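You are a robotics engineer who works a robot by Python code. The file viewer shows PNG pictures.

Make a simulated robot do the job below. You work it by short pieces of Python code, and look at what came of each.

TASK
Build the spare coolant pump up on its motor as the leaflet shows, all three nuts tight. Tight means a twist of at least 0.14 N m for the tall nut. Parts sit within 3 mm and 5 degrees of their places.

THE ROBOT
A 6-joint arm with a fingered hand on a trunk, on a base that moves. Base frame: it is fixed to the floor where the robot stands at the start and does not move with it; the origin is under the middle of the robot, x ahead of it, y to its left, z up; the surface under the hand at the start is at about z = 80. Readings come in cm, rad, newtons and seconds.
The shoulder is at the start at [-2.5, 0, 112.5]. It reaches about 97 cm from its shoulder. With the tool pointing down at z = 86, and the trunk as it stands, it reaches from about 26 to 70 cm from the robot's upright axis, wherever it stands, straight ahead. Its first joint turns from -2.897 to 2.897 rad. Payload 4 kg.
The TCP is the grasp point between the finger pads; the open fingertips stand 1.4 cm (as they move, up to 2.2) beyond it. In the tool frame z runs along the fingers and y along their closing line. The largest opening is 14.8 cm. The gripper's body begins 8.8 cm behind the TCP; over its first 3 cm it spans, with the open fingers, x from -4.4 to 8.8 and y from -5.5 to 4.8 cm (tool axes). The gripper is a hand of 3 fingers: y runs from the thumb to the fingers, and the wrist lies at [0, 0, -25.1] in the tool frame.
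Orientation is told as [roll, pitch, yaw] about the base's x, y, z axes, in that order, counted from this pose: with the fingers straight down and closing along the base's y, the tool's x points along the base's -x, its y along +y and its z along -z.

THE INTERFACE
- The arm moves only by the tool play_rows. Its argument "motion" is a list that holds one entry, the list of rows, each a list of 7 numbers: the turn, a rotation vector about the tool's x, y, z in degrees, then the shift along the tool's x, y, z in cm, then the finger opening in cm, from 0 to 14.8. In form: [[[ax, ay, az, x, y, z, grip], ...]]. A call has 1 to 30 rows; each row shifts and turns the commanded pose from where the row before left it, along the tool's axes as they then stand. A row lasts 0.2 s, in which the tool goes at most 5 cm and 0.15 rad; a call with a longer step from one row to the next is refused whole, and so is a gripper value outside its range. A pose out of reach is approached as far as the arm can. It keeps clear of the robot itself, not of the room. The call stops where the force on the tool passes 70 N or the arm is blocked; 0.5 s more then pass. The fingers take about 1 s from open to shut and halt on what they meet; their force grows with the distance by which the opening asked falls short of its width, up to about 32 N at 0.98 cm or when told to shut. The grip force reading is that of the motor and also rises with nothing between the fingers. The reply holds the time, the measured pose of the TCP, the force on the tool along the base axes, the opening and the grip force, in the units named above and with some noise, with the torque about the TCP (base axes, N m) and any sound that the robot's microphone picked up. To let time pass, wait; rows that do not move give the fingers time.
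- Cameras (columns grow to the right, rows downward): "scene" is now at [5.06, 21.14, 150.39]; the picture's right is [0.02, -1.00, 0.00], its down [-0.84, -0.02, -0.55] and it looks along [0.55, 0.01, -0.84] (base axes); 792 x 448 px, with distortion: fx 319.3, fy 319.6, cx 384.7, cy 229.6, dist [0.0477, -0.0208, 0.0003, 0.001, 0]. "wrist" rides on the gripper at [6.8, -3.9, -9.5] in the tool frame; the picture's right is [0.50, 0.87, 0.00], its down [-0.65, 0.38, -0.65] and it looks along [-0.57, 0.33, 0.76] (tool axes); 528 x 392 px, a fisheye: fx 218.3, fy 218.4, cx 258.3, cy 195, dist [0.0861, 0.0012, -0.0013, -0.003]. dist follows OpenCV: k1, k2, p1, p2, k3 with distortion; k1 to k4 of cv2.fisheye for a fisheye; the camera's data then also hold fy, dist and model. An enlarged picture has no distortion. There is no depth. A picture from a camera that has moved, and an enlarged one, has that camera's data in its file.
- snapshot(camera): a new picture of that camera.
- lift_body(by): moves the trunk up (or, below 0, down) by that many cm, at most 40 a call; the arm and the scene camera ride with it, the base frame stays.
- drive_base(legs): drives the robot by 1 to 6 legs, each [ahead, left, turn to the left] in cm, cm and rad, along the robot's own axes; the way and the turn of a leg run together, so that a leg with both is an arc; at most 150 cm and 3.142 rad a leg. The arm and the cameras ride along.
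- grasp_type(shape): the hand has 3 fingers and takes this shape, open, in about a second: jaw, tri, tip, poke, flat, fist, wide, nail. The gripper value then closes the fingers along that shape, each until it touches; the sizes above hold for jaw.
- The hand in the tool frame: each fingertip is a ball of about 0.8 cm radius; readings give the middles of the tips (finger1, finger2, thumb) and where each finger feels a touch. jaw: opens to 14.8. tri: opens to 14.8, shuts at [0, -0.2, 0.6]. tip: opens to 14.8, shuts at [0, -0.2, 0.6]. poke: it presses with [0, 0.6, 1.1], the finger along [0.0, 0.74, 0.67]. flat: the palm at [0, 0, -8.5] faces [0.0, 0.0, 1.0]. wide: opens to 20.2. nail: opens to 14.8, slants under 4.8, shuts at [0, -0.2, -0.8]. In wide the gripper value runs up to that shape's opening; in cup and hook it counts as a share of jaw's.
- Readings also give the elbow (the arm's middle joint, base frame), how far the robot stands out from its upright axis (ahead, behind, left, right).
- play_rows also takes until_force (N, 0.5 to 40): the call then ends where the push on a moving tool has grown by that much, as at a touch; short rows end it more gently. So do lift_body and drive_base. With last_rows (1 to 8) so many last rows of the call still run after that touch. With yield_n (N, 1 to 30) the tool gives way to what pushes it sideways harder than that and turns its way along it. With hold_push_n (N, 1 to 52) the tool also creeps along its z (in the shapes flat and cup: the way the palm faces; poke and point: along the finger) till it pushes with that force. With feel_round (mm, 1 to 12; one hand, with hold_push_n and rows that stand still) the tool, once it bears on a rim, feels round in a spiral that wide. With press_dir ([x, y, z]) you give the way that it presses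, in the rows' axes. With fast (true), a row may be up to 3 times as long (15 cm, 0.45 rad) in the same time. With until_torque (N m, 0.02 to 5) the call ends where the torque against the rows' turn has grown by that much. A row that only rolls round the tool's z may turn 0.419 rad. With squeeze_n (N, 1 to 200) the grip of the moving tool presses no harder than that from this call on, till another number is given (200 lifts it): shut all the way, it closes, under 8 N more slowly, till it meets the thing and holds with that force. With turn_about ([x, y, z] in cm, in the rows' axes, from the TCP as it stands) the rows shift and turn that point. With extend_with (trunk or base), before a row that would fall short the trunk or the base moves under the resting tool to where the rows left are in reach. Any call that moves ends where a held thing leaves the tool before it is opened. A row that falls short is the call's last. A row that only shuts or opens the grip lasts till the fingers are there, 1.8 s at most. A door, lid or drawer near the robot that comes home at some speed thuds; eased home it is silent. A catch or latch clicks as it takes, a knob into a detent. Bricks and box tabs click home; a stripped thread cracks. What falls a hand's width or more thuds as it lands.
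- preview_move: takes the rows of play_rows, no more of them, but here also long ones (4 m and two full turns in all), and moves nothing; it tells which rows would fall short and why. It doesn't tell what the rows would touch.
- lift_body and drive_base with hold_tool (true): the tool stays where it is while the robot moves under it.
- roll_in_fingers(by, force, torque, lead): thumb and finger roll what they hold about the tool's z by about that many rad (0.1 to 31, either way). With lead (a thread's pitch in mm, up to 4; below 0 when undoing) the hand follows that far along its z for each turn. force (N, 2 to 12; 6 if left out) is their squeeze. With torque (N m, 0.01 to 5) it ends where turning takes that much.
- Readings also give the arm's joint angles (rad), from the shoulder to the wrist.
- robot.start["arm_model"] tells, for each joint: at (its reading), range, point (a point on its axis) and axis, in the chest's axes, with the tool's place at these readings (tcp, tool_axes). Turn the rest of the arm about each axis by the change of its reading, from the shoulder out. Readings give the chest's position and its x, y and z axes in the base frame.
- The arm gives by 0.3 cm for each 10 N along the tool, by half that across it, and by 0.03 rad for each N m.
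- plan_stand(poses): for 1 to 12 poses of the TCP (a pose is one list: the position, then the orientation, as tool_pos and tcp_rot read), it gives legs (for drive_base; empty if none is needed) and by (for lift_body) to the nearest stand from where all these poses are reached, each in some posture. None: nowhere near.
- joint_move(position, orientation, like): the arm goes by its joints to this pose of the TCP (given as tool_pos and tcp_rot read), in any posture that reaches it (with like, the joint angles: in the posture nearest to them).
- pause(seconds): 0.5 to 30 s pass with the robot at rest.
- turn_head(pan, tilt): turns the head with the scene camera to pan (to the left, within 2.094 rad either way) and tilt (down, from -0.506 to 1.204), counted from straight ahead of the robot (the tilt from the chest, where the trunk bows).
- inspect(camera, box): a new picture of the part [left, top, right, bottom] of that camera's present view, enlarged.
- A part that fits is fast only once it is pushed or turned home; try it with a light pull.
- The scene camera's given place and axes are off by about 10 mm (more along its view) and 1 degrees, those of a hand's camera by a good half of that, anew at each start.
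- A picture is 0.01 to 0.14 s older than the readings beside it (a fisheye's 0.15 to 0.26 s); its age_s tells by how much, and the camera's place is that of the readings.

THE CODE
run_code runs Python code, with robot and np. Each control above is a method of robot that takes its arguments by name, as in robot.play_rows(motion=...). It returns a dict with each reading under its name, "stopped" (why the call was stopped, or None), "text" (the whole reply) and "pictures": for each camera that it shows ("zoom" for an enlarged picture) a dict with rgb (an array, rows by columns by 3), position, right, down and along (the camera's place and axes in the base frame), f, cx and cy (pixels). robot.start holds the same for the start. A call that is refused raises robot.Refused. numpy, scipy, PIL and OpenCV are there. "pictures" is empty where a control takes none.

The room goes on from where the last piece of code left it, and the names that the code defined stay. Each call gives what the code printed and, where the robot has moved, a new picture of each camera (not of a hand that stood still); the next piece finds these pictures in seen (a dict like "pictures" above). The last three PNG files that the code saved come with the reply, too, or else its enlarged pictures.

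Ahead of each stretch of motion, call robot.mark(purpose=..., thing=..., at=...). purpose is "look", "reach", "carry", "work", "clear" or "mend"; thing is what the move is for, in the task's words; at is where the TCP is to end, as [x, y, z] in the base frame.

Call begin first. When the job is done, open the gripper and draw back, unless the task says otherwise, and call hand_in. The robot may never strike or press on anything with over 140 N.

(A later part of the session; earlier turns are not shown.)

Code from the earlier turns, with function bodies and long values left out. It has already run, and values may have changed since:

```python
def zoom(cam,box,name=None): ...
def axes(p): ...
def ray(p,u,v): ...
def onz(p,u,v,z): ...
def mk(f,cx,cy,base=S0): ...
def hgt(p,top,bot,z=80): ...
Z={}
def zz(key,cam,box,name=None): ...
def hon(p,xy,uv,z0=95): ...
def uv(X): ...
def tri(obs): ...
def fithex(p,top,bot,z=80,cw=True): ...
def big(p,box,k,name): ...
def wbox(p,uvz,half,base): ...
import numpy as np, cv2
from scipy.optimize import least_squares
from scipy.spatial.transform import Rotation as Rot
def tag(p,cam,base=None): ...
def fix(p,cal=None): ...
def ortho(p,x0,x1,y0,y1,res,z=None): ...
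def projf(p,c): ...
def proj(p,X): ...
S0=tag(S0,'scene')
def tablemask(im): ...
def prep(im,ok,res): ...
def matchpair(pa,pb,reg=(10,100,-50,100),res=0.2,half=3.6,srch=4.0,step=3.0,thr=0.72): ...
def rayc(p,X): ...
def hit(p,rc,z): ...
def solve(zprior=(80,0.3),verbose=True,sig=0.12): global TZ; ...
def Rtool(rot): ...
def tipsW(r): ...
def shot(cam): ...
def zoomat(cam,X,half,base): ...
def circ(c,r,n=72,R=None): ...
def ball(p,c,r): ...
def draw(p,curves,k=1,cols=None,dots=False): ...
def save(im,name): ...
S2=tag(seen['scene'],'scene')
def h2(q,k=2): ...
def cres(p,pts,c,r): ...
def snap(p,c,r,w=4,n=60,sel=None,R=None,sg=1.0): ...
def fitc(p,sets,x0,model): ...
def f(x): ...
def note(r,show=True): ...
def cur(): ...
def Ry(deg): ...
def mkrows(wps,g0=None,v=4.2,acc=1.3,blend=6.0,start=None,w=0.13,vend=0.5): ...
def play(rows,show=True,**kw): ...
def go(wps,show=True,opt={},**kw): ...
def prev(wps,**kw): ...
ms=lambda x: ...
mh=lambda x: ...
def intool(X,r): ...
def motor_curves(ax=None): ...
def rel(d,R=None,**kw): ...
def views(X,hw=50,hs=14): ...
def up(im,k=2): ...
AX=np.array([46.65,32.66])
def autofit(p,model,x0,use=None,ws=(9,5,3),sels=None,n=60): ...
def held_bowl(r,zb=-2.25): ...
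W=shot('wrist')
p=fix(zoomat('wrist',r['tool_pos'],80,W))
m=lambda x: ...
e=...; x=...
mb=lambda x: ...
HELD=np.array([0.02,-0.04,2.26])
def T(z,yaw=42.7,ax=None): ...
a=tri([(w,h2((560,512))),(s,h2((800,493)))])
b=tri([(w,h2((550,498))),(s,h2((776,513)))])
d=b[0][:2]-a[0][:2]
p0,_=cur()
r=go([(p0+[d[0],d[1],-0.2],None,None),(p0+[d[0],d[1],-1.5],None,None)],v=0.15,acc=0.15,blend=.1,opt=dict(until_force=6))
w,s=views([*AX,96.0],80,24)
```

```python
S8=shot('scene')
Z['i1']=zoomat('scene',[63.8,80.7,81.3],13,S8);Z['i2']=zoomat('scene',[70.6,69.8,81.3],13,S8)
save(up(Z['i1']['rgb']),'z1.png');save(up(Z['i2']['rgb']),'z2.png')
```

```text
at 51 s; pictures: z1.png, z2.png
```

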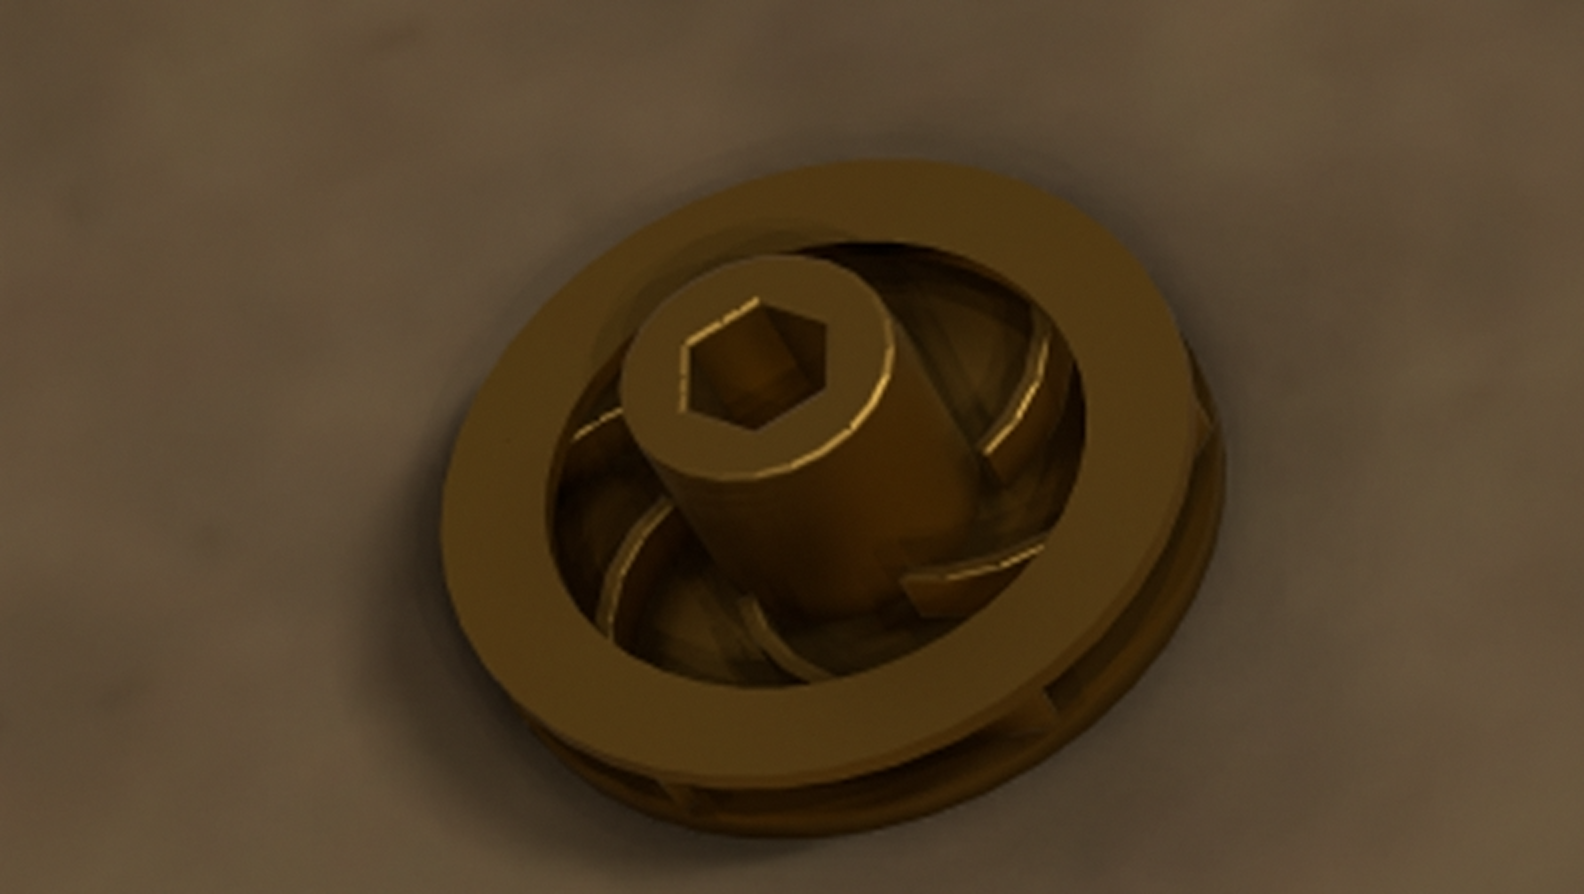

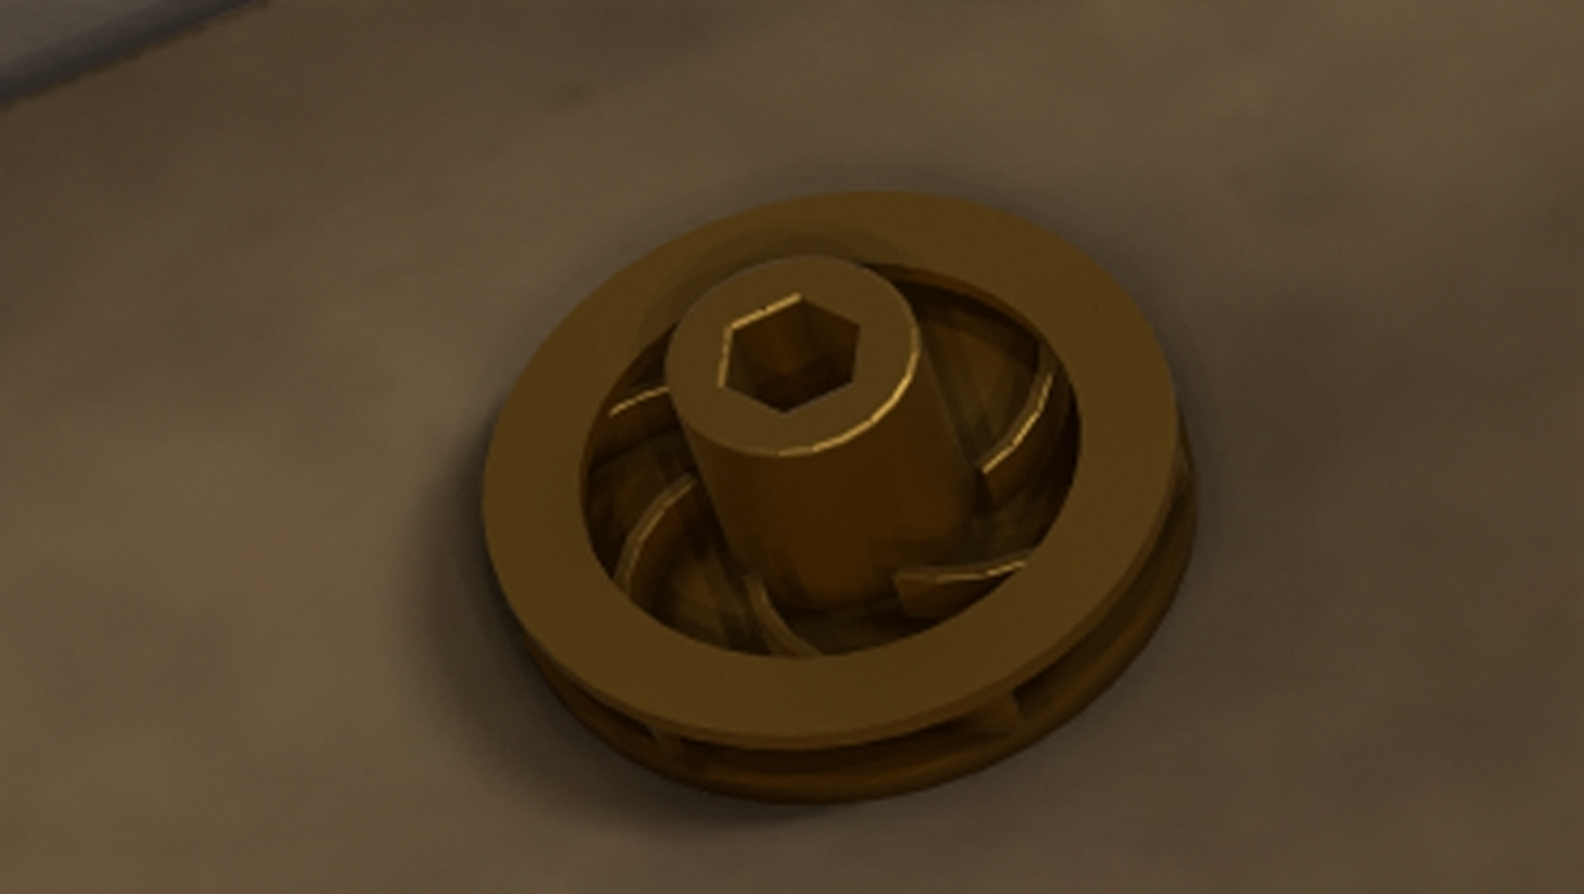

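```python
def hexfit(p,pts,z,k=2):
    P=np.array([onz(p,*h2(q,k),z)[:2] for q in pts]);c=P.mean(0);v=(P-c)@[1,1j]
    return c,np.degrees(np.angle((v**6).sum()))/6%60,abs(v).mean()*3**.5
mi=lambda x:[([x[0],x[1],80+x[2]],x[3]),([x[0],x[1],80+x[4]],x[5]),([x[0],x[1],80+x[4]],x[6]),([x[0],x[1],80],x[5])]
H=lambda L:[h2(q) for q in L]
p=fix(Z['i1'])
x,e=fitc(p,[H([(621,385),(775,254),(897,345),(735,483)]),H([(441,525),(885,158),(1196,400),(750,776)]),H([(546,510),(870,241),(1086,420),(765,688)]),H([(790,838),(1226,470),(1100,710)])],[63.8,80.7,2.4,1.05,.9,3,2.1],mi);print(x,e)
I1=hexfit(p,[(760,297),(828,322),(826,388),(754,431),(682,410),(685,344)],80+x[2]);print(I1)
p=fix(Z['i2'])
x,e=fitc(p,[H([(665,365),(810,256),(922,345),(780,457)]),H([(483,500),(875,190),(1178,420),(785,736)]),H([(581,485),(1081,430),(790,657)]),H([(815,803),(1196,500),(1080,710)])],[70.6,69.8,2.4,1.05,.9,3,2.1],mi);print(x,e)
I2=hexfit(p,[(801,295),(861,323),(853,381),(784,413),(720,387),(729,327)],80+x[2]);print(I2)
for I in (I1,I2):
    prev([([46.7,32.7,111],None,None),([*I[0],82.4],Ry(42.7),3.5)],v=4.9,acc=3)
```

```text
[63.982 80.558  2.294  1.058  0.913  2.906  2.092] 0.40399447345087847
(array([64.012, 80.578]), np.float64(53.17881091328545), np.float64(1.0914924262792987))
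[70.707 69.546  2.335  1.059  0.944  2.898  2.087] 0.08690544605249942
(array([70.73, 69.56]), np.float64(45.162634742116005), np.float64(1.086906141199882))
16 every row is in reach
fingertips at the last pose, as now bent (base frame): [[59.5, 79.8, 81.8], [64.9, 84.7, 81.8], [66.7, 77.5, 81.7]]
15 every row is in reach
fingertips at the last pose, as now bent (base frame): [[66.2, 68.9, 81.8], [71.6, 73.8, 81.8], [73.5, 66.6, 81.7]]
at 51 s; pictures: scene, wrist
```

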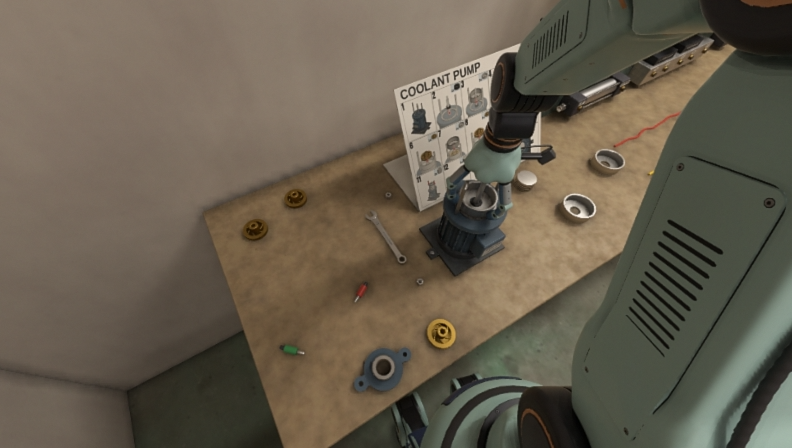

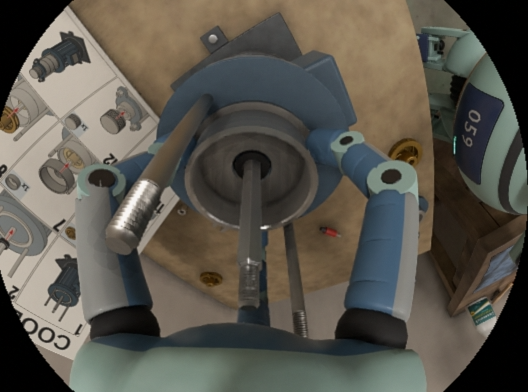

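```python
f0,f2=fix(S0),fix(S2)
for nm,a,b in [('leaf topL',(293.5,73.5),(395,91)),('leaf topR',(475.5,55.5),(542,36)),('leaf botR',(470,179),(540,155))]:
    X,e=tri([(f0,a),(f2,b)]);print(nm,X,uv(X),e)
for q in [(419,211),(383,165)]: X=onz(f2,*q,80);print(X,uv(X))
robot.mark(purpose="clear",thing="bowl 1",at=[46.7,32.7,111])
r=play([[0,0,0,0,0,0,8.8]])
robot.mark(purpose="reach",thing="impeller 1",at=[*I1[0],82.55])
p0,_=cur()
r=go([([p0[0],p0[1],112],None,8.8),([52,58,109],None,6),([*I1[0],92],Ry(23.2),3.6),([*I1[0],85.5],Ry(23.2),3.6)],blend=4,acc=1.0)
W9=shot('wrist');Z['w9']=zoomat('wrist',[*I1[0],81.5],55,W9);p=fix(Z['w9'])
XI=[2.35,1.06,.93,2.9,2.09]
def hexa(c,ang,AF): a=np.radians(ang+60*np.arange(7));return np.array(c)+np.c_[np.cos(a),np.sin(a),0*a]*AF/3**.5
save(draw(p,[circ(*c) for c in mi([*I1[0],*XI])[:3]]+[hexa([*I1[0],82.35],I1[1],1.09)],k=2),'z1.png')
```

```text
leaf topL [ 71.459  42.59  106.634] [78.8 26.8] [0.27, 0.27]
leaf topR [ 81.181   1.5   106.22 ] [ 79.7 -15.4] [0.03, 0.03]
leaf botR [66.373 -1.86  79.727] [ 64.5 -15.6] [0.18, 0.18]
[57.597 39.474 80.   ] [64.6 26.6]
[75.823 43.696 80.   ] [83.3 26.9]
t: 52.4 | tool_pos: [46.76, 32.74, 96.98] | tcp_rot: [-0.008, 0.004, 0.743] | ft_force: [0.1, -0.6, -0.9] | mean force: [-0.55, -0.15, -0.71] | torque: [0.02, 0.01, 0.01] | opening: 8.91 | finger_force: 0.0 | fingertips: [[4.48, 2.63, 0.68], [-4.54, 2.6, 0.66], [-0.06, -5.26, 0.55]] | joint angles: [0.278, 0.234, 0.0, 2.084, 0.047, 0.691, -2.637] | joints allow a turn about the tool's z of: [5.585, -0.349]
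t: 57.4 | tool_pos: [63.68, 80.61, 85.66] | tcp_rot: [0.008, 0.003, 0.407] | ft_force: [0.0, 0.0, 0.3] | torque: [0.0, 0.01, -0.03] | opening: 3.59 | finger_force: 0.0 | fingertips: [[2.35, 1.34, 0.58], [-2.31, 1.3, 0.56], [0.03, -2.58, 0.57]] | joint angles: [-0.574, 1.04, 0.0, 0.927, -0.073, 1.065, -1.384] | joints allow a turn about the tool's z of: [4.363, -1.571]
at 57 s; pictures: scene, wrist, z1.png
```

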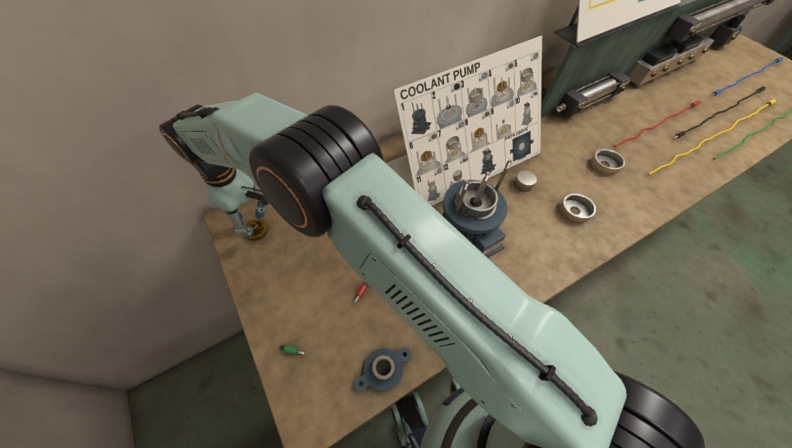

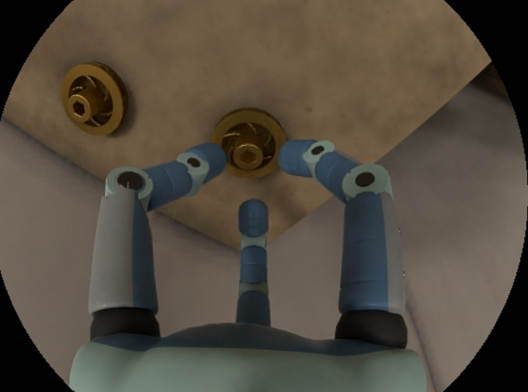

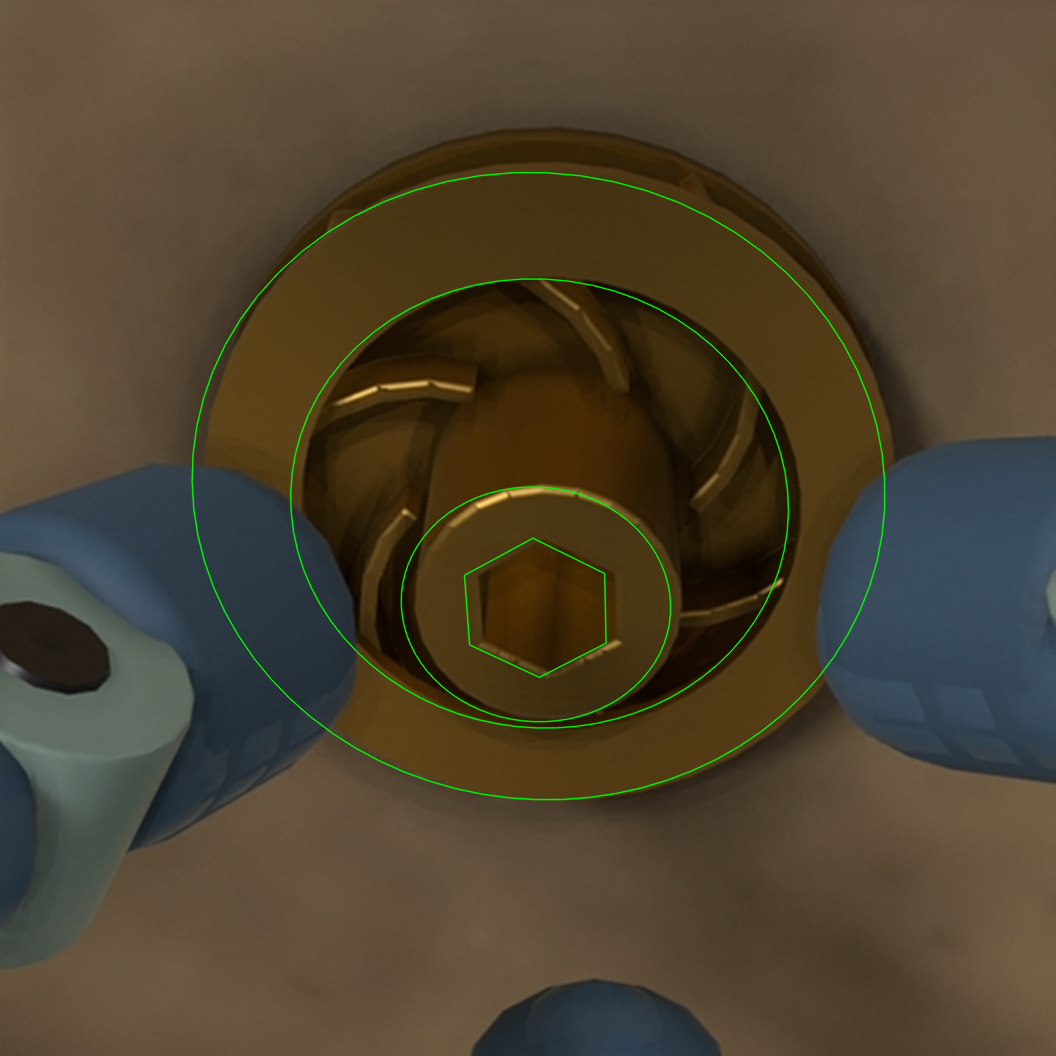

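```python
c,ang,af=hexfit(p,[(546,537),(616,573),(620,643),(551,678),(480,644),(477,573)],82.35);print(c,ang,af)
r=go([([*c,82.6],Ry(23.2),3.4)],v=0.6,acc=0.5,opt=dict(until_force=4))
r=play([[0,0,0,0,0,0,0]],squeeze_n=12)
robot.mark(purpose="carry",thing="impeller 1",at=[*AX,98.2])
r=rel([0,0,3],v=1.2,acc=0.6)
W10=shot('wrist');Z['w10']=zoomat('wrist',r['tool_pos'],62,W10);p=fix(Z['w10']);save(up(p['rgb']),'z1.png')
```

```text
[63.932 80.638] 52.87471542390676 1.1018558201556539
t: 59.3 | tool_pos: [64.07, 80.69, 82.44] | tcp_rot: [-0.003, 0.0, 0.407] | ft_force: [0.5, 0.4, 2.6] | torque: [0.05, 0.03, 0.01] | opening: 3.51 | finger_force: 0.1 | fingertips: [[2.15, 1.29, 0.58], [-2.16, 1.29, 0.59], [0.03, -2.58, 0.57]] | touch: [[2.09, 1.25, 1.58], [-2.1, 1.34, 1.54], -] | joint angles: [-0.572, 1.107, 0.0, 0.883, -0.087, 1.042, -1.377] | joints allow a turn about the tool's z of: [4.363, -1.571]
t: 60.6 | tool_pos: [63.95, 80.86, 82.35] | tcp_rot: [-0.005, 0.001, 0.407] | ft_force: [0.1, -0.3, 0.1] | mean force: [0.11, 0.15, 1.34] | torque: [-0.03, 0.01, 0.01] | opening: 1.74 | finger_force: 8.2 | fingertips: [[1.45, 0.97, 0.63], [-1.16, 0.87, 0.42], [0.0, -1.83, 0.67]] | touch: [[1.14, 0.4, 0.56], [-0.87, 0.38, 0.55], [0.22, -1.19, 0.55]] | joint angles: [-0.574, 1.108, 0.0, 0.883, -0.089, 1.042, -1.375] | joints allow a turn about the tool's z of: [4.363, -1.571]
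t: 61.9 | tool_pos: [63.92, 80.73, 85.66] | tcp_rot: [-0.003, 0.001, 0.407] | ft_force: [0.3, -0.8, -0.8] | torque: [0.01, -0.02, 0.05] | opening: 1.74 | finger_force: 11.1 | fingertips: [[1.29, 0.88, 0.61], [-1.12, 0.77, 0.47], [0.01, -1.69, 0.61]] | touch: [[1.17, 0.43, 0.62], [-0.75, 0.34, 0.51], [0.18, -1.17, 0.59]] | joint angles: [-0.578, 1.052, 0.0, 0.904, -0.087, 1.077, -1.375] | joints allow a turn about the tool's z of: [4.363, -1.571]
at 62 s; pictures: scene, wrist, z1.png
```

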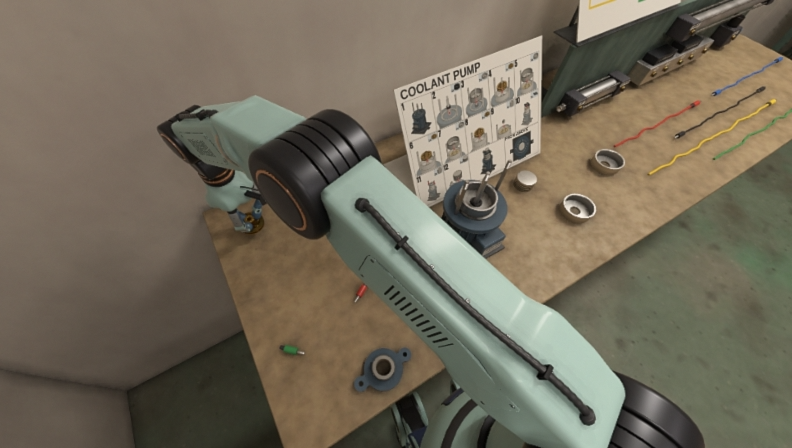

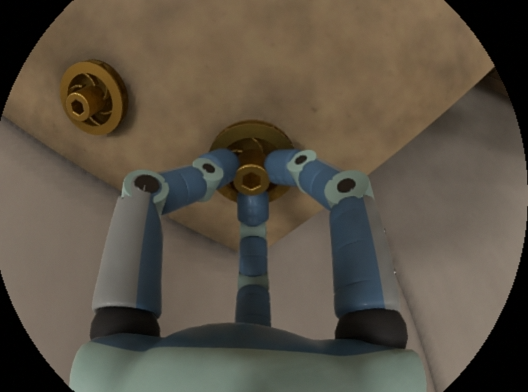

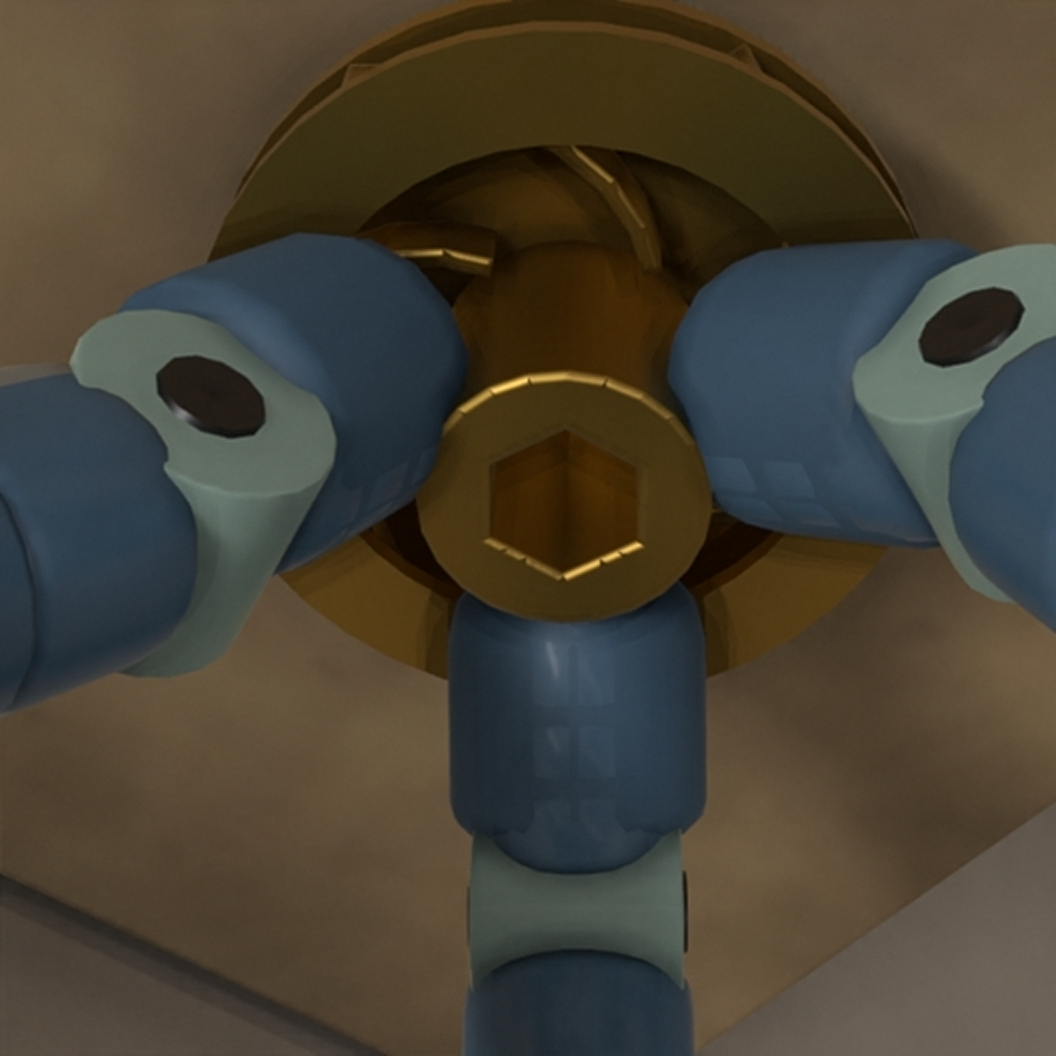

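```python
HELD=np.array([0.15,-0.12,2.35])
r=go([([62,77,99],None,None),([51,52,113],None,None),(T(109.5),Ry(42.7),None),(T(105.2),Ry(42.7),None)],acc=0.8,blend=5)
R11=r;w,s=views([*AX,106],75,22);save(up(w['rgb']),'z1.png');save(up(s['rgb']),'z2.png')
```

```text
t: 66.8 | tool_pos: [46.62, 32.77, 107.37] | tcp_rot: [-0.001, 0.0, 0.743] | ft_force: [0.2, 1.1, -1.5] | torque: [0.0, -0.02, 0.03] | opening: 1.69 | finger_force: 12.1 | fingertips: [[1.3, 0.8, 0.6], [-1.12, 0.77, 0.47], [0.01, -1.69, 0.61]] | touch: [[1.14, 0.34, 0.63], [-0.7, 0.31, 0.49], [0.17, -1.33, 0.62]] | joint angles: [0.29, 0.066, 0.0, 1.965, 0.045, 0.981, -2.637] | joints allow a turn about the tool's z of: [5.585, -0.349]
at 67 s; pictures: scene, wrist, z1.png, z2.png
```

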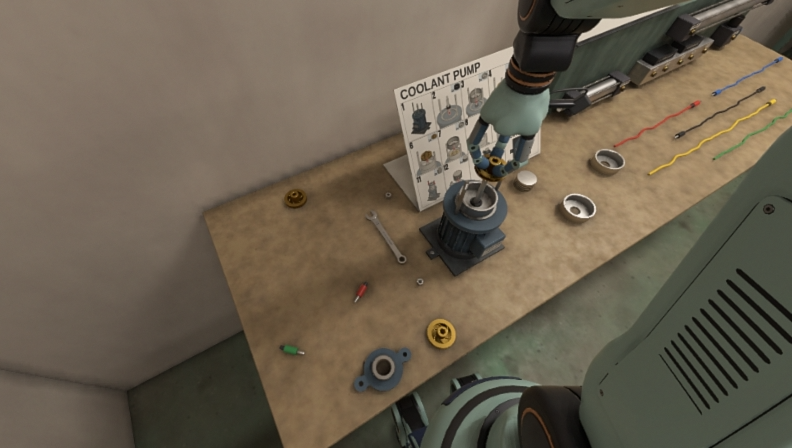

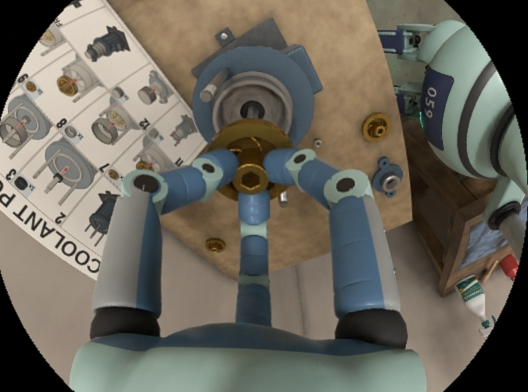

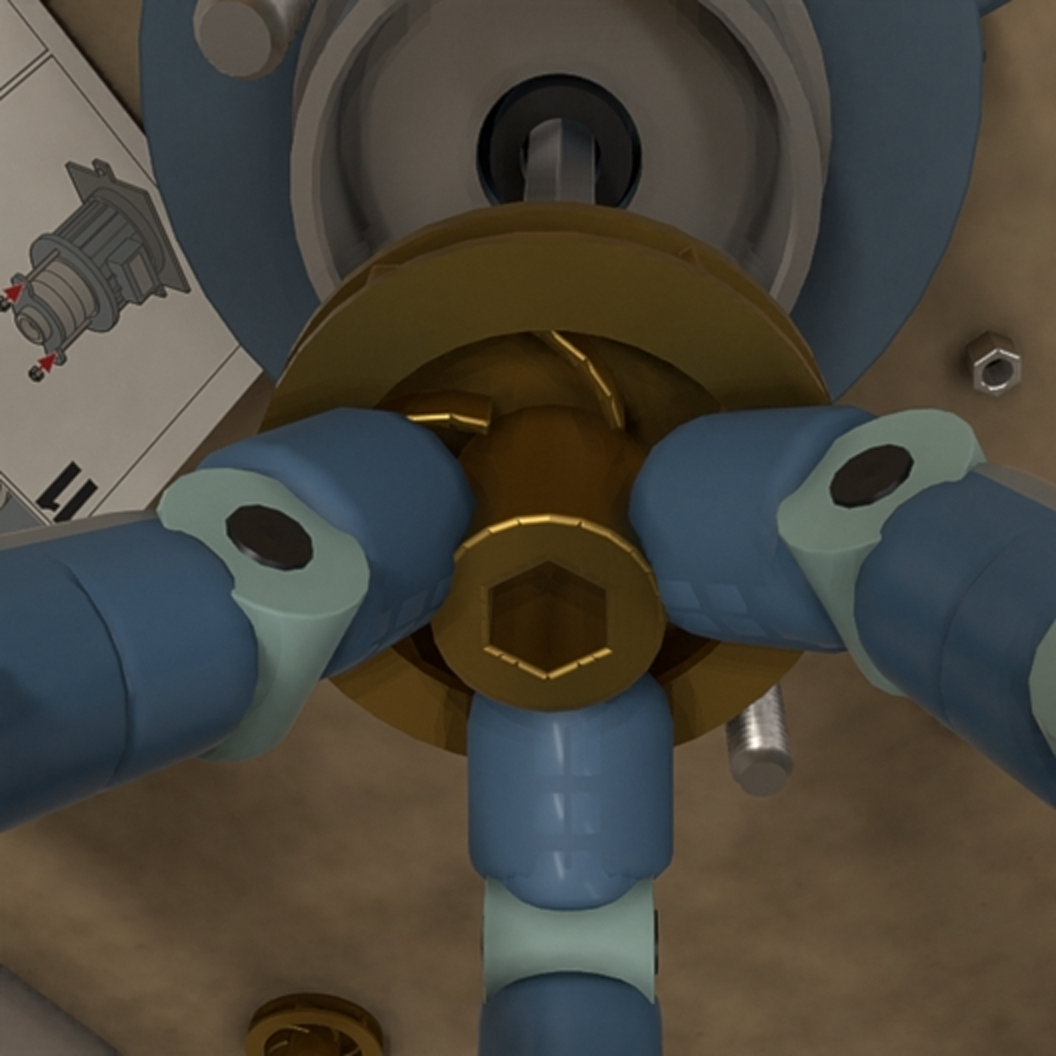

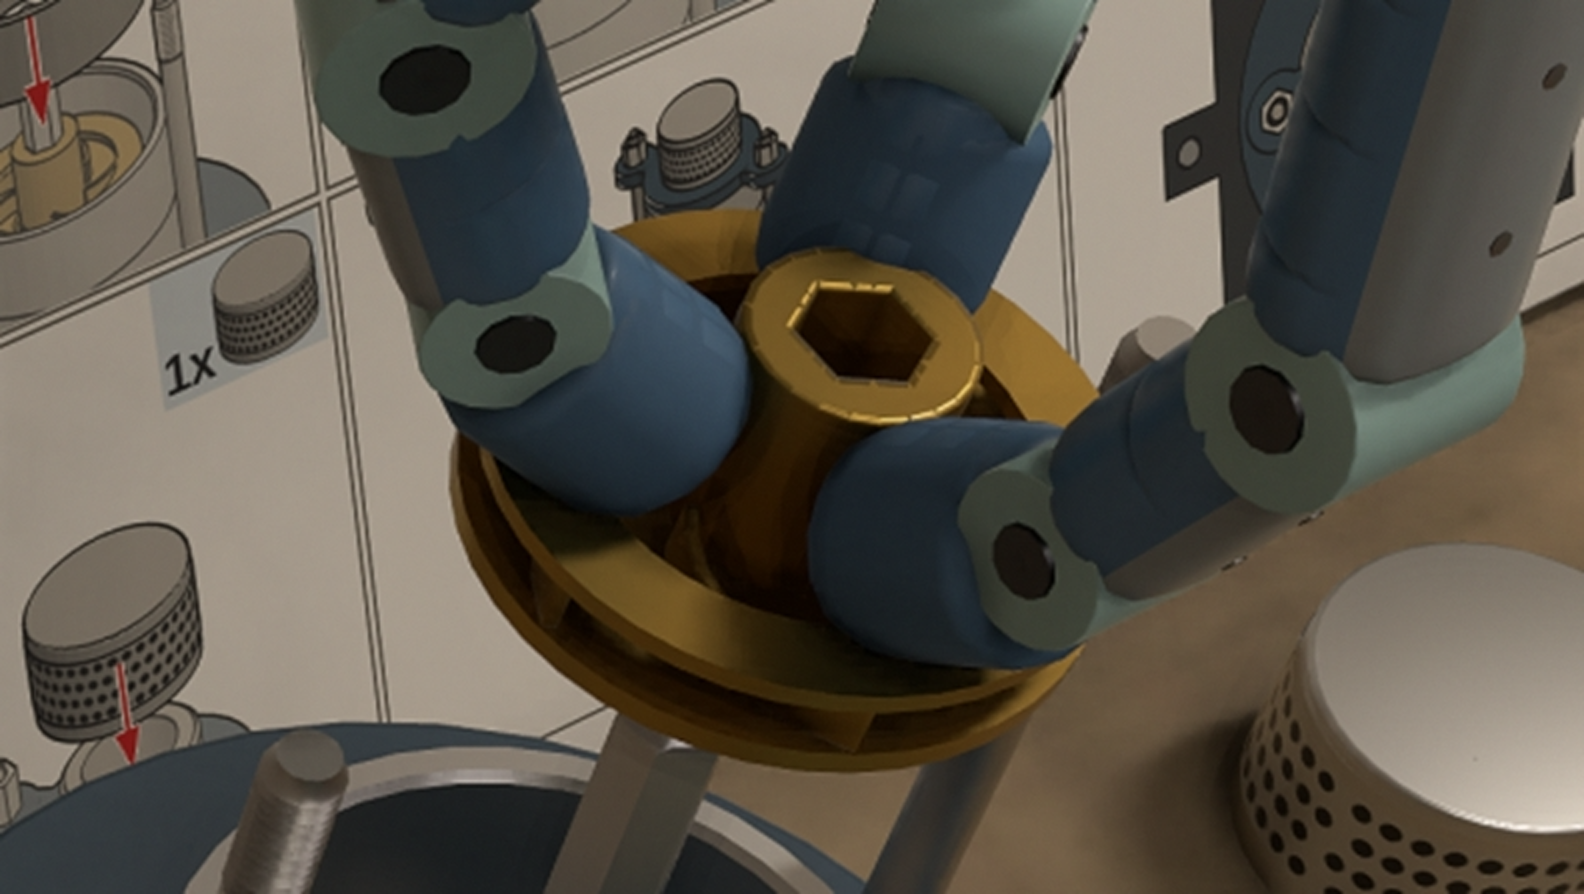

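```python
SH=np.array([46.63,32.655,104.08]);RODR=np.array([47.747,27.793,104.654]);RODL=np.array([45.57,37.544,104.66])
def cres3(p,pts,c,r,R):
    q=proj(p,circ(c,r,360,R));out=[]
    for x in pts:
        d=np.linalg.norm(q[:-1]-x,axis=1);i=d.argmin();t_=q[i+1]-q[i-1 if i else -2];nn=np.array([t_[1],-t_[0]])/np.linalg.norm(t_);out.append((x-q[i])@nn)
    return out
IC={'hub':(2.35,1.06),'out':(.93,2.9),'in':(.93,2.09),'bot':(0,2.9)}
def fitpose(obs,X0,circles,hz,AF,ang0=12.7,tiltsd=0.1):
    """obs: list of (picture, {circle:pts,'hex':pts}) in doubled pixels"""
    def pose(x): return x[:3],Rot.from_rotvec([x[3],x[4],0]).as_matrix()
    def f(x):
        c,R=pose(x);res=[x[3]/tiltsd,x[4]/tiltsd]
        for p,o in obs:
            for k,pts in o.items():
                pts=np.array(H(pts))
                if k=='hex':
                    q=proj(p,c+hexa([0,0,hz],x[5],x[6])[:6]@R.T)
                    for u in pts: res+=list(q[np.linalg.norm(q-u,axis=1).argmin()]-u)
                else: res+=cres3(p,pts,c+R[:,2]*circles[k][0],circles[k][1],R)
        res.append((x[6]-AF)/0.02);return res
    s=least_squares(f,[*X0,0,0,ang0,AF],loss='soft_l1',x_scale=[.1,.1,.1,.02,.02,2,.02]);c,R=pose(s.x)
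    print('base',c,'top',c+R[:,2]*hz,'tilt deg',np.degrees(s.x[3:5]),'hex',round(s.x[5],1),'AF',round(s.x[6],3),'res',np.median(abs(s.fun)).round(2))
    ims=[draw(p,[circ(c+R[:,2]*h_,r_,R=R) for h_,r_ in circles.values()]+[c+hexa([0,0,hz],s.x[5],s.x[6])@R.T],k=2) for p,o in obs]
    return c,R,s.x[5],ims
ow={'hex':[(548,559),(608,587),(610,652),(547,680),(486,649),(488,586)],'hub':[(433,620),(550,513),(665,620),(550,710)],'out':[(550,230),(275,400),(826,405),(400,727),(700,738),(330,683)],'in':[(550,331),(380,408),(720,412)],'bot':[(550,203)]}
os_={'hex':[(820,282),(893,286),(938,337),(912,386),(836,381),(789,329)],'out':[(700,210),(1090,385),(640,632),(740,680),(850,698)],'bot':[(449,490),(700,750),(850,772),(1000,735)]}
c,R,ang,ims=fitpose([(w,ow),(s,os_)],[46.6,32.7,105.1],IC,2.35,1.1)
save(ims[0],'z1.png');save(ims[1],'z2.png')
print('rods',tri([(w,h2((236,38))),(s,h2((1166,338)))])[0]-RODR,tri([(w,h2((763,775))),(s,h2((307,756)))])[0]-RODL)
print('in tool',intool(c,R11))
```

```text
base [ 46.506  32.643 105.057] top [ 46.482  32.518 107.403] tilt deg [ 3.059 -0.588] hex 10.6 AF 1.109 res 1.12
rods [-0.011  0.028  0.024] [-0.087  0.029  0.017]
in tool [ 0.17  -0.014  2.313]
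at 67 s; pictures: z1.png, z2.png
```

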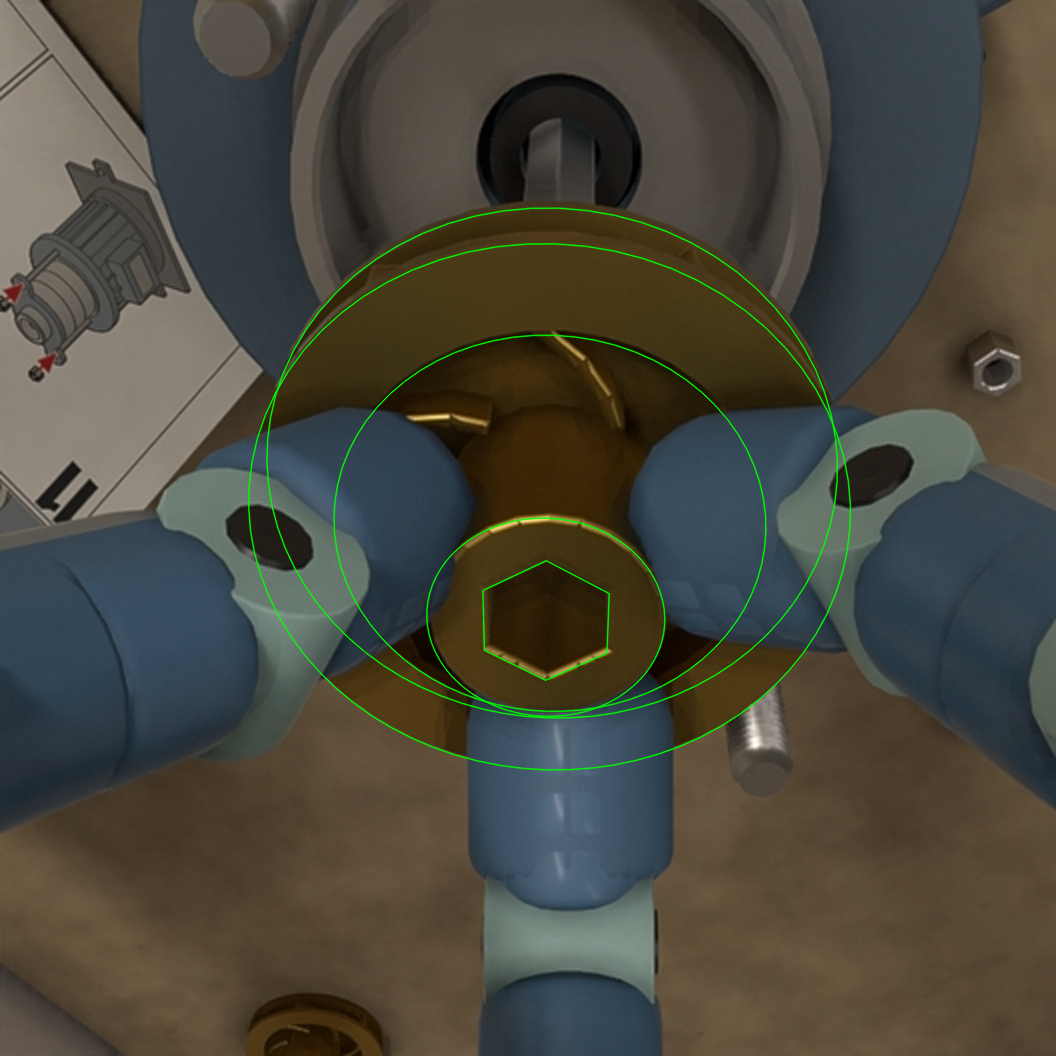

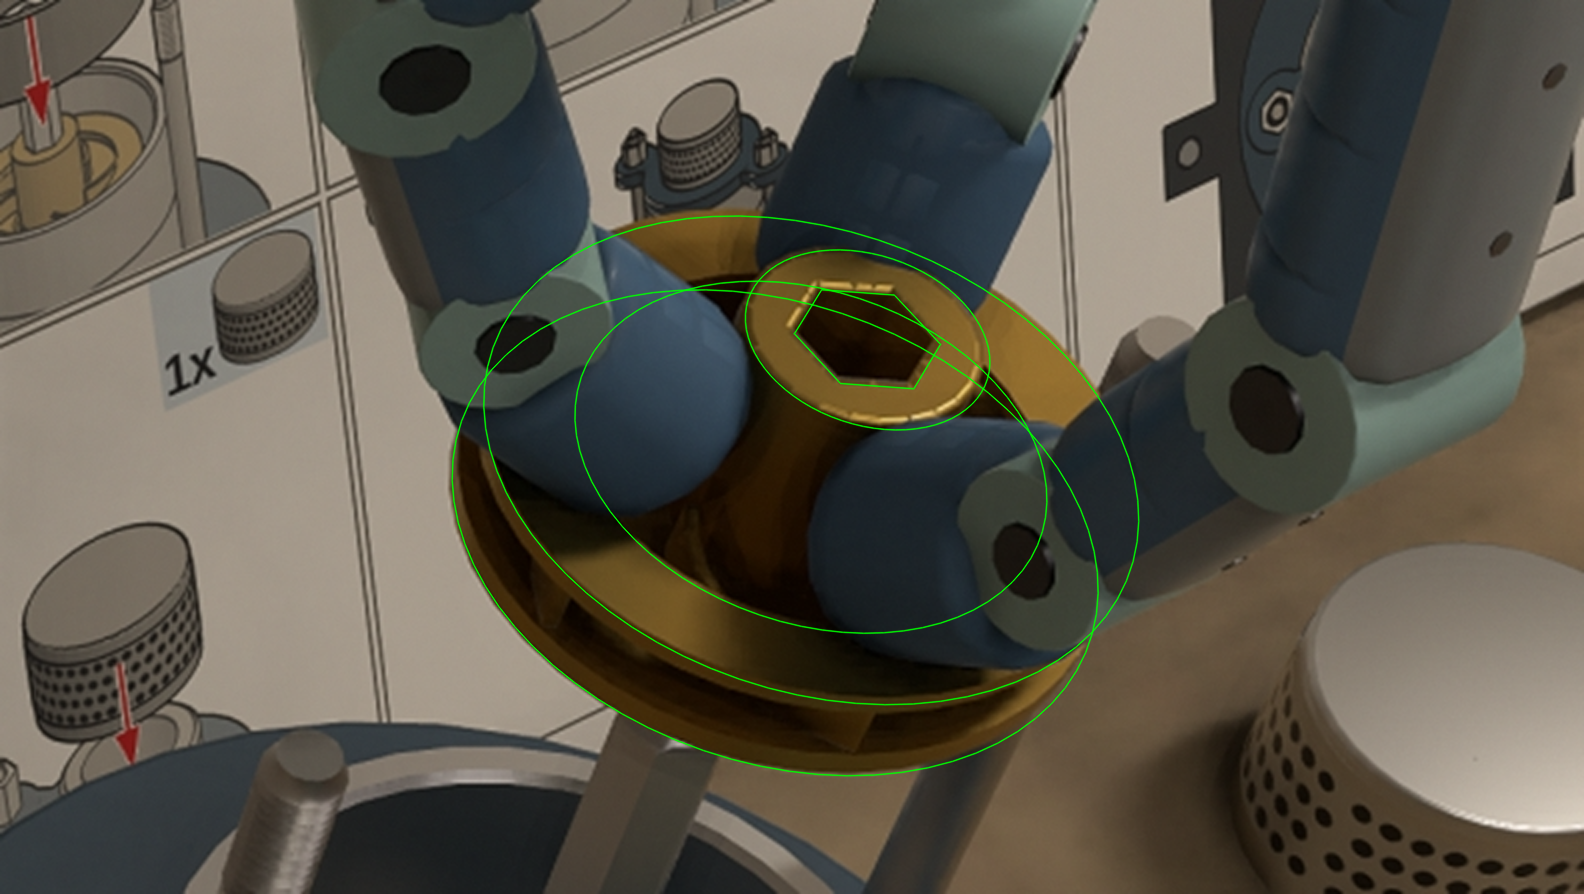

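```python
pa,pb=fix(Z['i1']),fix(Z['w9'])
sa=[H([(621,385),(775,254),(897,345),(735,483)]),H([(441,525),(885,158),(1196,400),(750,776)]),H([(546,510),(870,241),(1086,420),(765,688)]),H([(790,838),(1226,470),(1100,710)])]
sb=[H([(414,600),(547,483),(683,603),(550,717)]),H([(550,162),(204,455),(896,450),(580,799)]),H([(550,278),(303,490),(800,497)]),H([(550,127)])]
def f(x):
    res=[]
    for p_,ss,xy,z0 in ((pa,sa,x[0:2],80),(pb,sb,x[2:4],80+x[10])):
        for pts,(h_,r_) in zip(ss,[(x[4],x[5]),(x[6],x[7]),(x[8],x[9]),(0,x[7])]): res+=cres(p_,pts,[*xy,z0+h_],r_)
    return res+[x[10]/0.1]
so=least_squares(f,[64,80.6,63.9,80.6,2.35,1.06,.9,2.9,.95,2.09,0],loss='soft_l1',x_scale=.1);x=so.x;print(x,np.abs(so.fun).max(),np.median(abs(so.fun)))
IC={'hub':(x[4],x[5]),'out':(x[6],x[7]),'in':(x[8],x[9]),'bot':(0,x[7])};HZ=x[4]
c,R,ang,ims=fitpose([(w,ow),(s,os_)],[46.6,32.7,105.1],IC,HZ,1.1)
_=fitpose([(w,ow)],[46.6,32.7,105.1],IC,HZ,1.1)
_=fitpose([(s,os_)],[46.6,32.7,105.1],IC,HZ,1.1)
save(ims[0],'z1.png');save(ims[1],'z2.png')
```

```text
[63.999 80.564 63.92  80.63   2.273  1.058  0.861  2.921  0.898  2.089  0.042] 2.3874130399738567 0.35807901656733254
base [ 46.498  32.643 105.123] top [ 46.484  32.517 107.392] tilt deg [ 3.163 -0.335] hex 10.5 AF 1.112 res 1.23
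base [ 46.488  32.664 105.068] top [ 46.465  32.531 107.337] tilt deg [ 3.36  -0.588] hex 10.9 AF 1.107 res 1.17
base [ 46.339  32.866 105.42 ] top [ 46.311  32.729 107.689] tilt deg [ 3.461 -0.684] hex 10.5 AF 1.129 res 0.61
at 67 s; pictures: z1.png, z2.png
```

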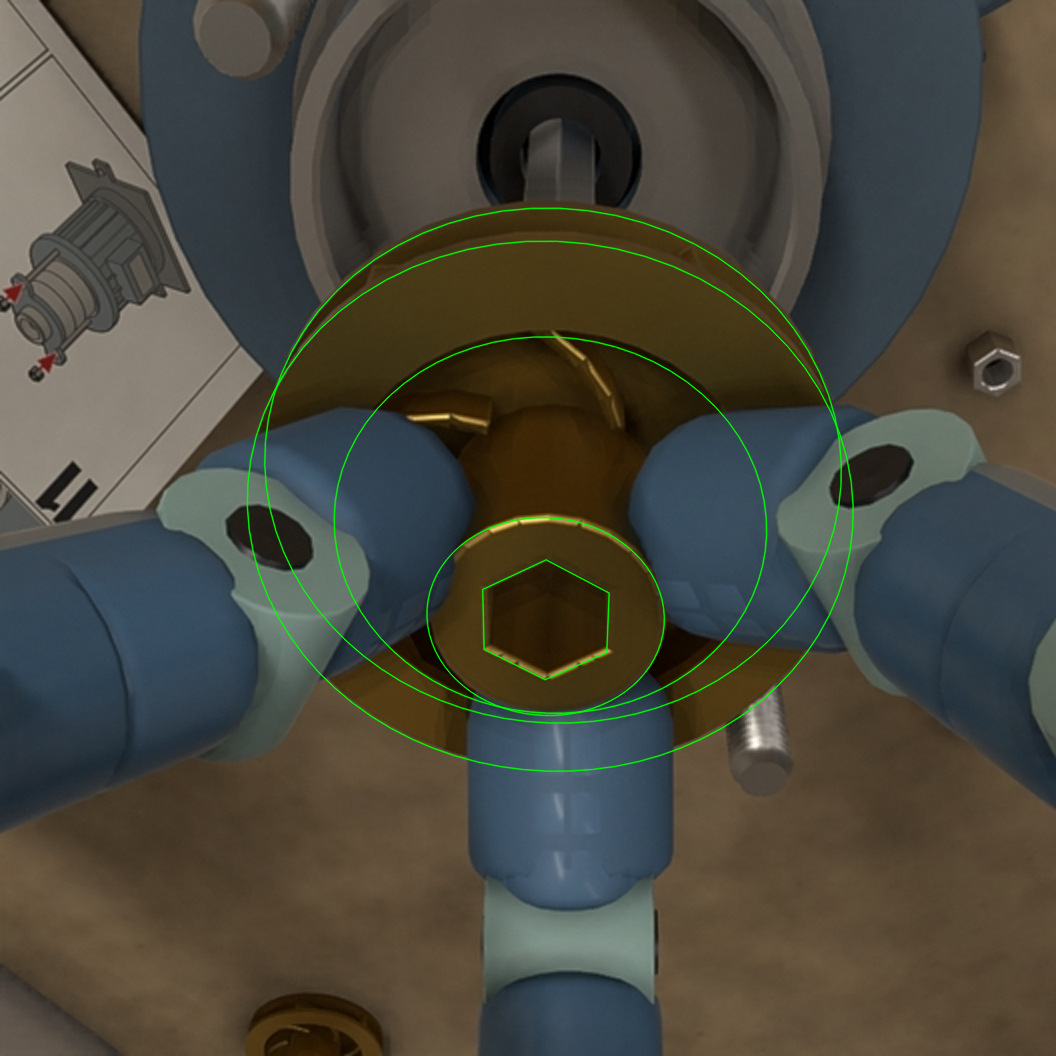

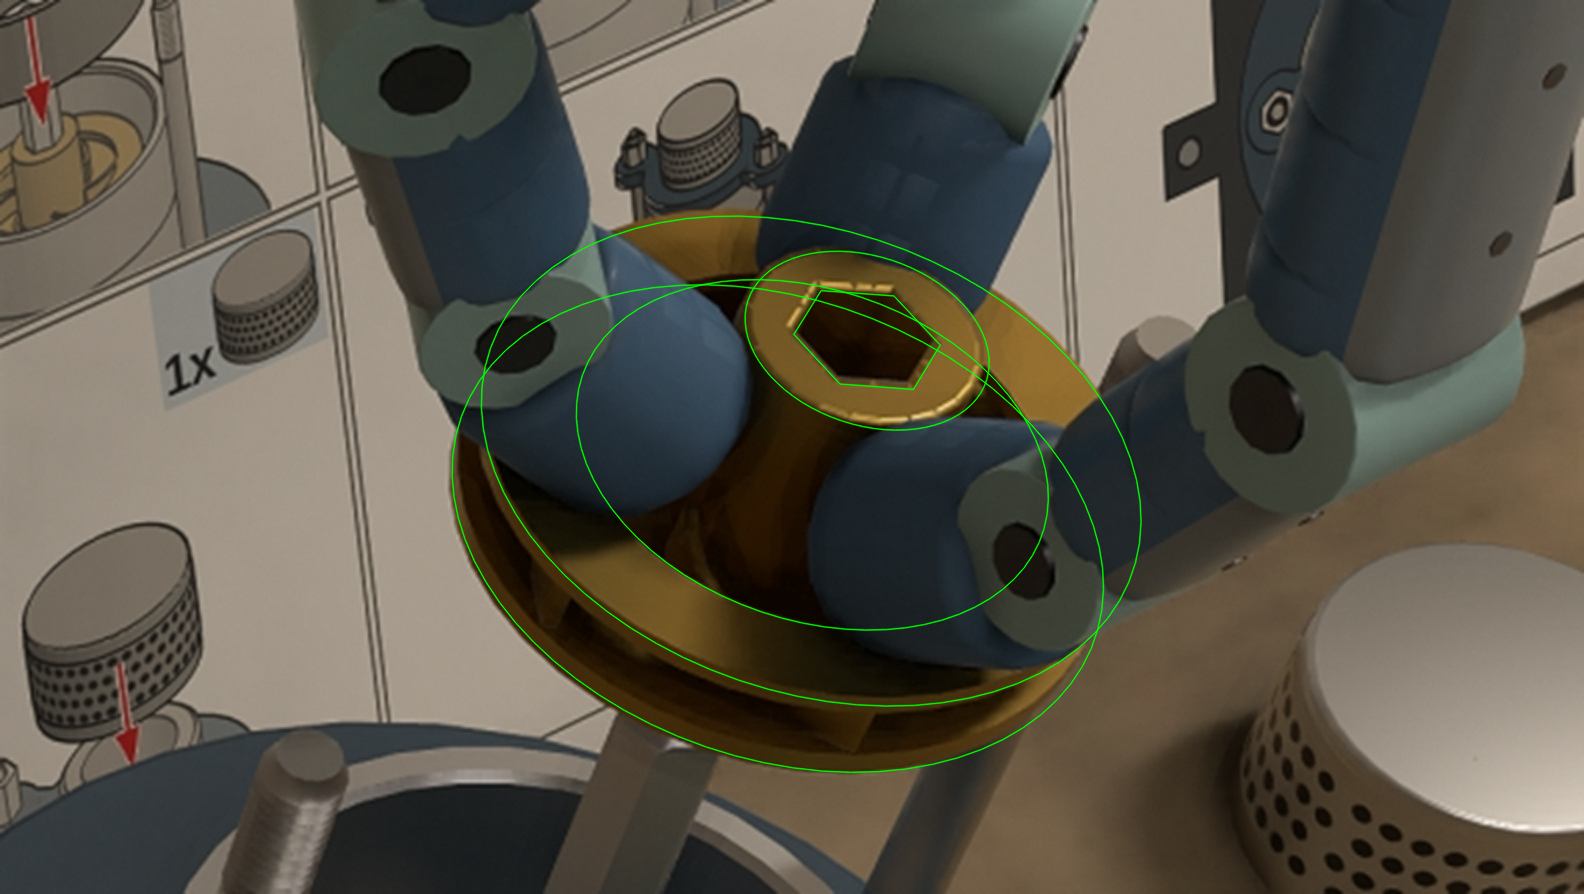

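```python
Rz=lambda d:Rot.from_euler('z',d,degrees=True).as_matrix()
OBJ={}
def setobj(c,R,ang,r):
    Rt=Rtool(r['tcp_rot']);OBJ['c']=intool(c,r);OBJ['R']=Rt.T@R@Rz(ang)
def objto(X,ang=12.7):
    Rt=Rz(ang)@OBJ['R'].T;return np.array(X)-Rt@OBJ['c'],Rt
def objnow():
    p,Rt=cur();Ro=Rt@OBJ['R'];e=Rot.from_matrix(Ro).as_euler('xyz',degrees=True);X=p+Rt@OBJ['c'];print('object at',X,'rpy',e);return X,e
setobj(c,R,ang,R11)
SX=np.array([46.61,32.68])
r=go([(*objto([*SX,104.5]),None)],v=0.6,acc=0.25,opt=dict(until_force=3));X,e=objnow()
```

```text
t: 67.7 | tool_pos: [46.78, 33.0, 106.77] | tcp_rot: [-0.038, 0.04, 0.784] | ft_force: [-0.5, 0.5, -2.3] | torque: [0.02, -0.01, -0.02] | opening: 1.69 | finger_force: 12.7 | fingertips: [[1.3, 0.8, 0.6], [-1.12, 0.77, 0.47], [0.01, -1.69, 0.61]] | touch: [[1.06, 0.46, 0.55], [-0.77, 0.26, 0.47], [0.18, -1.41, 0.55]] | joint angles: [0.248, 0.068, 0.0, 1.983, -0.026, 0.949, -2.597] | joints allow a turn about the tool's z of: [5.585, -0.349]
object at [ 46.658  32.746 104.534] rpy [ 0.036 -0.088 12.867]
at 68 s; pictures: scene, wrist
```

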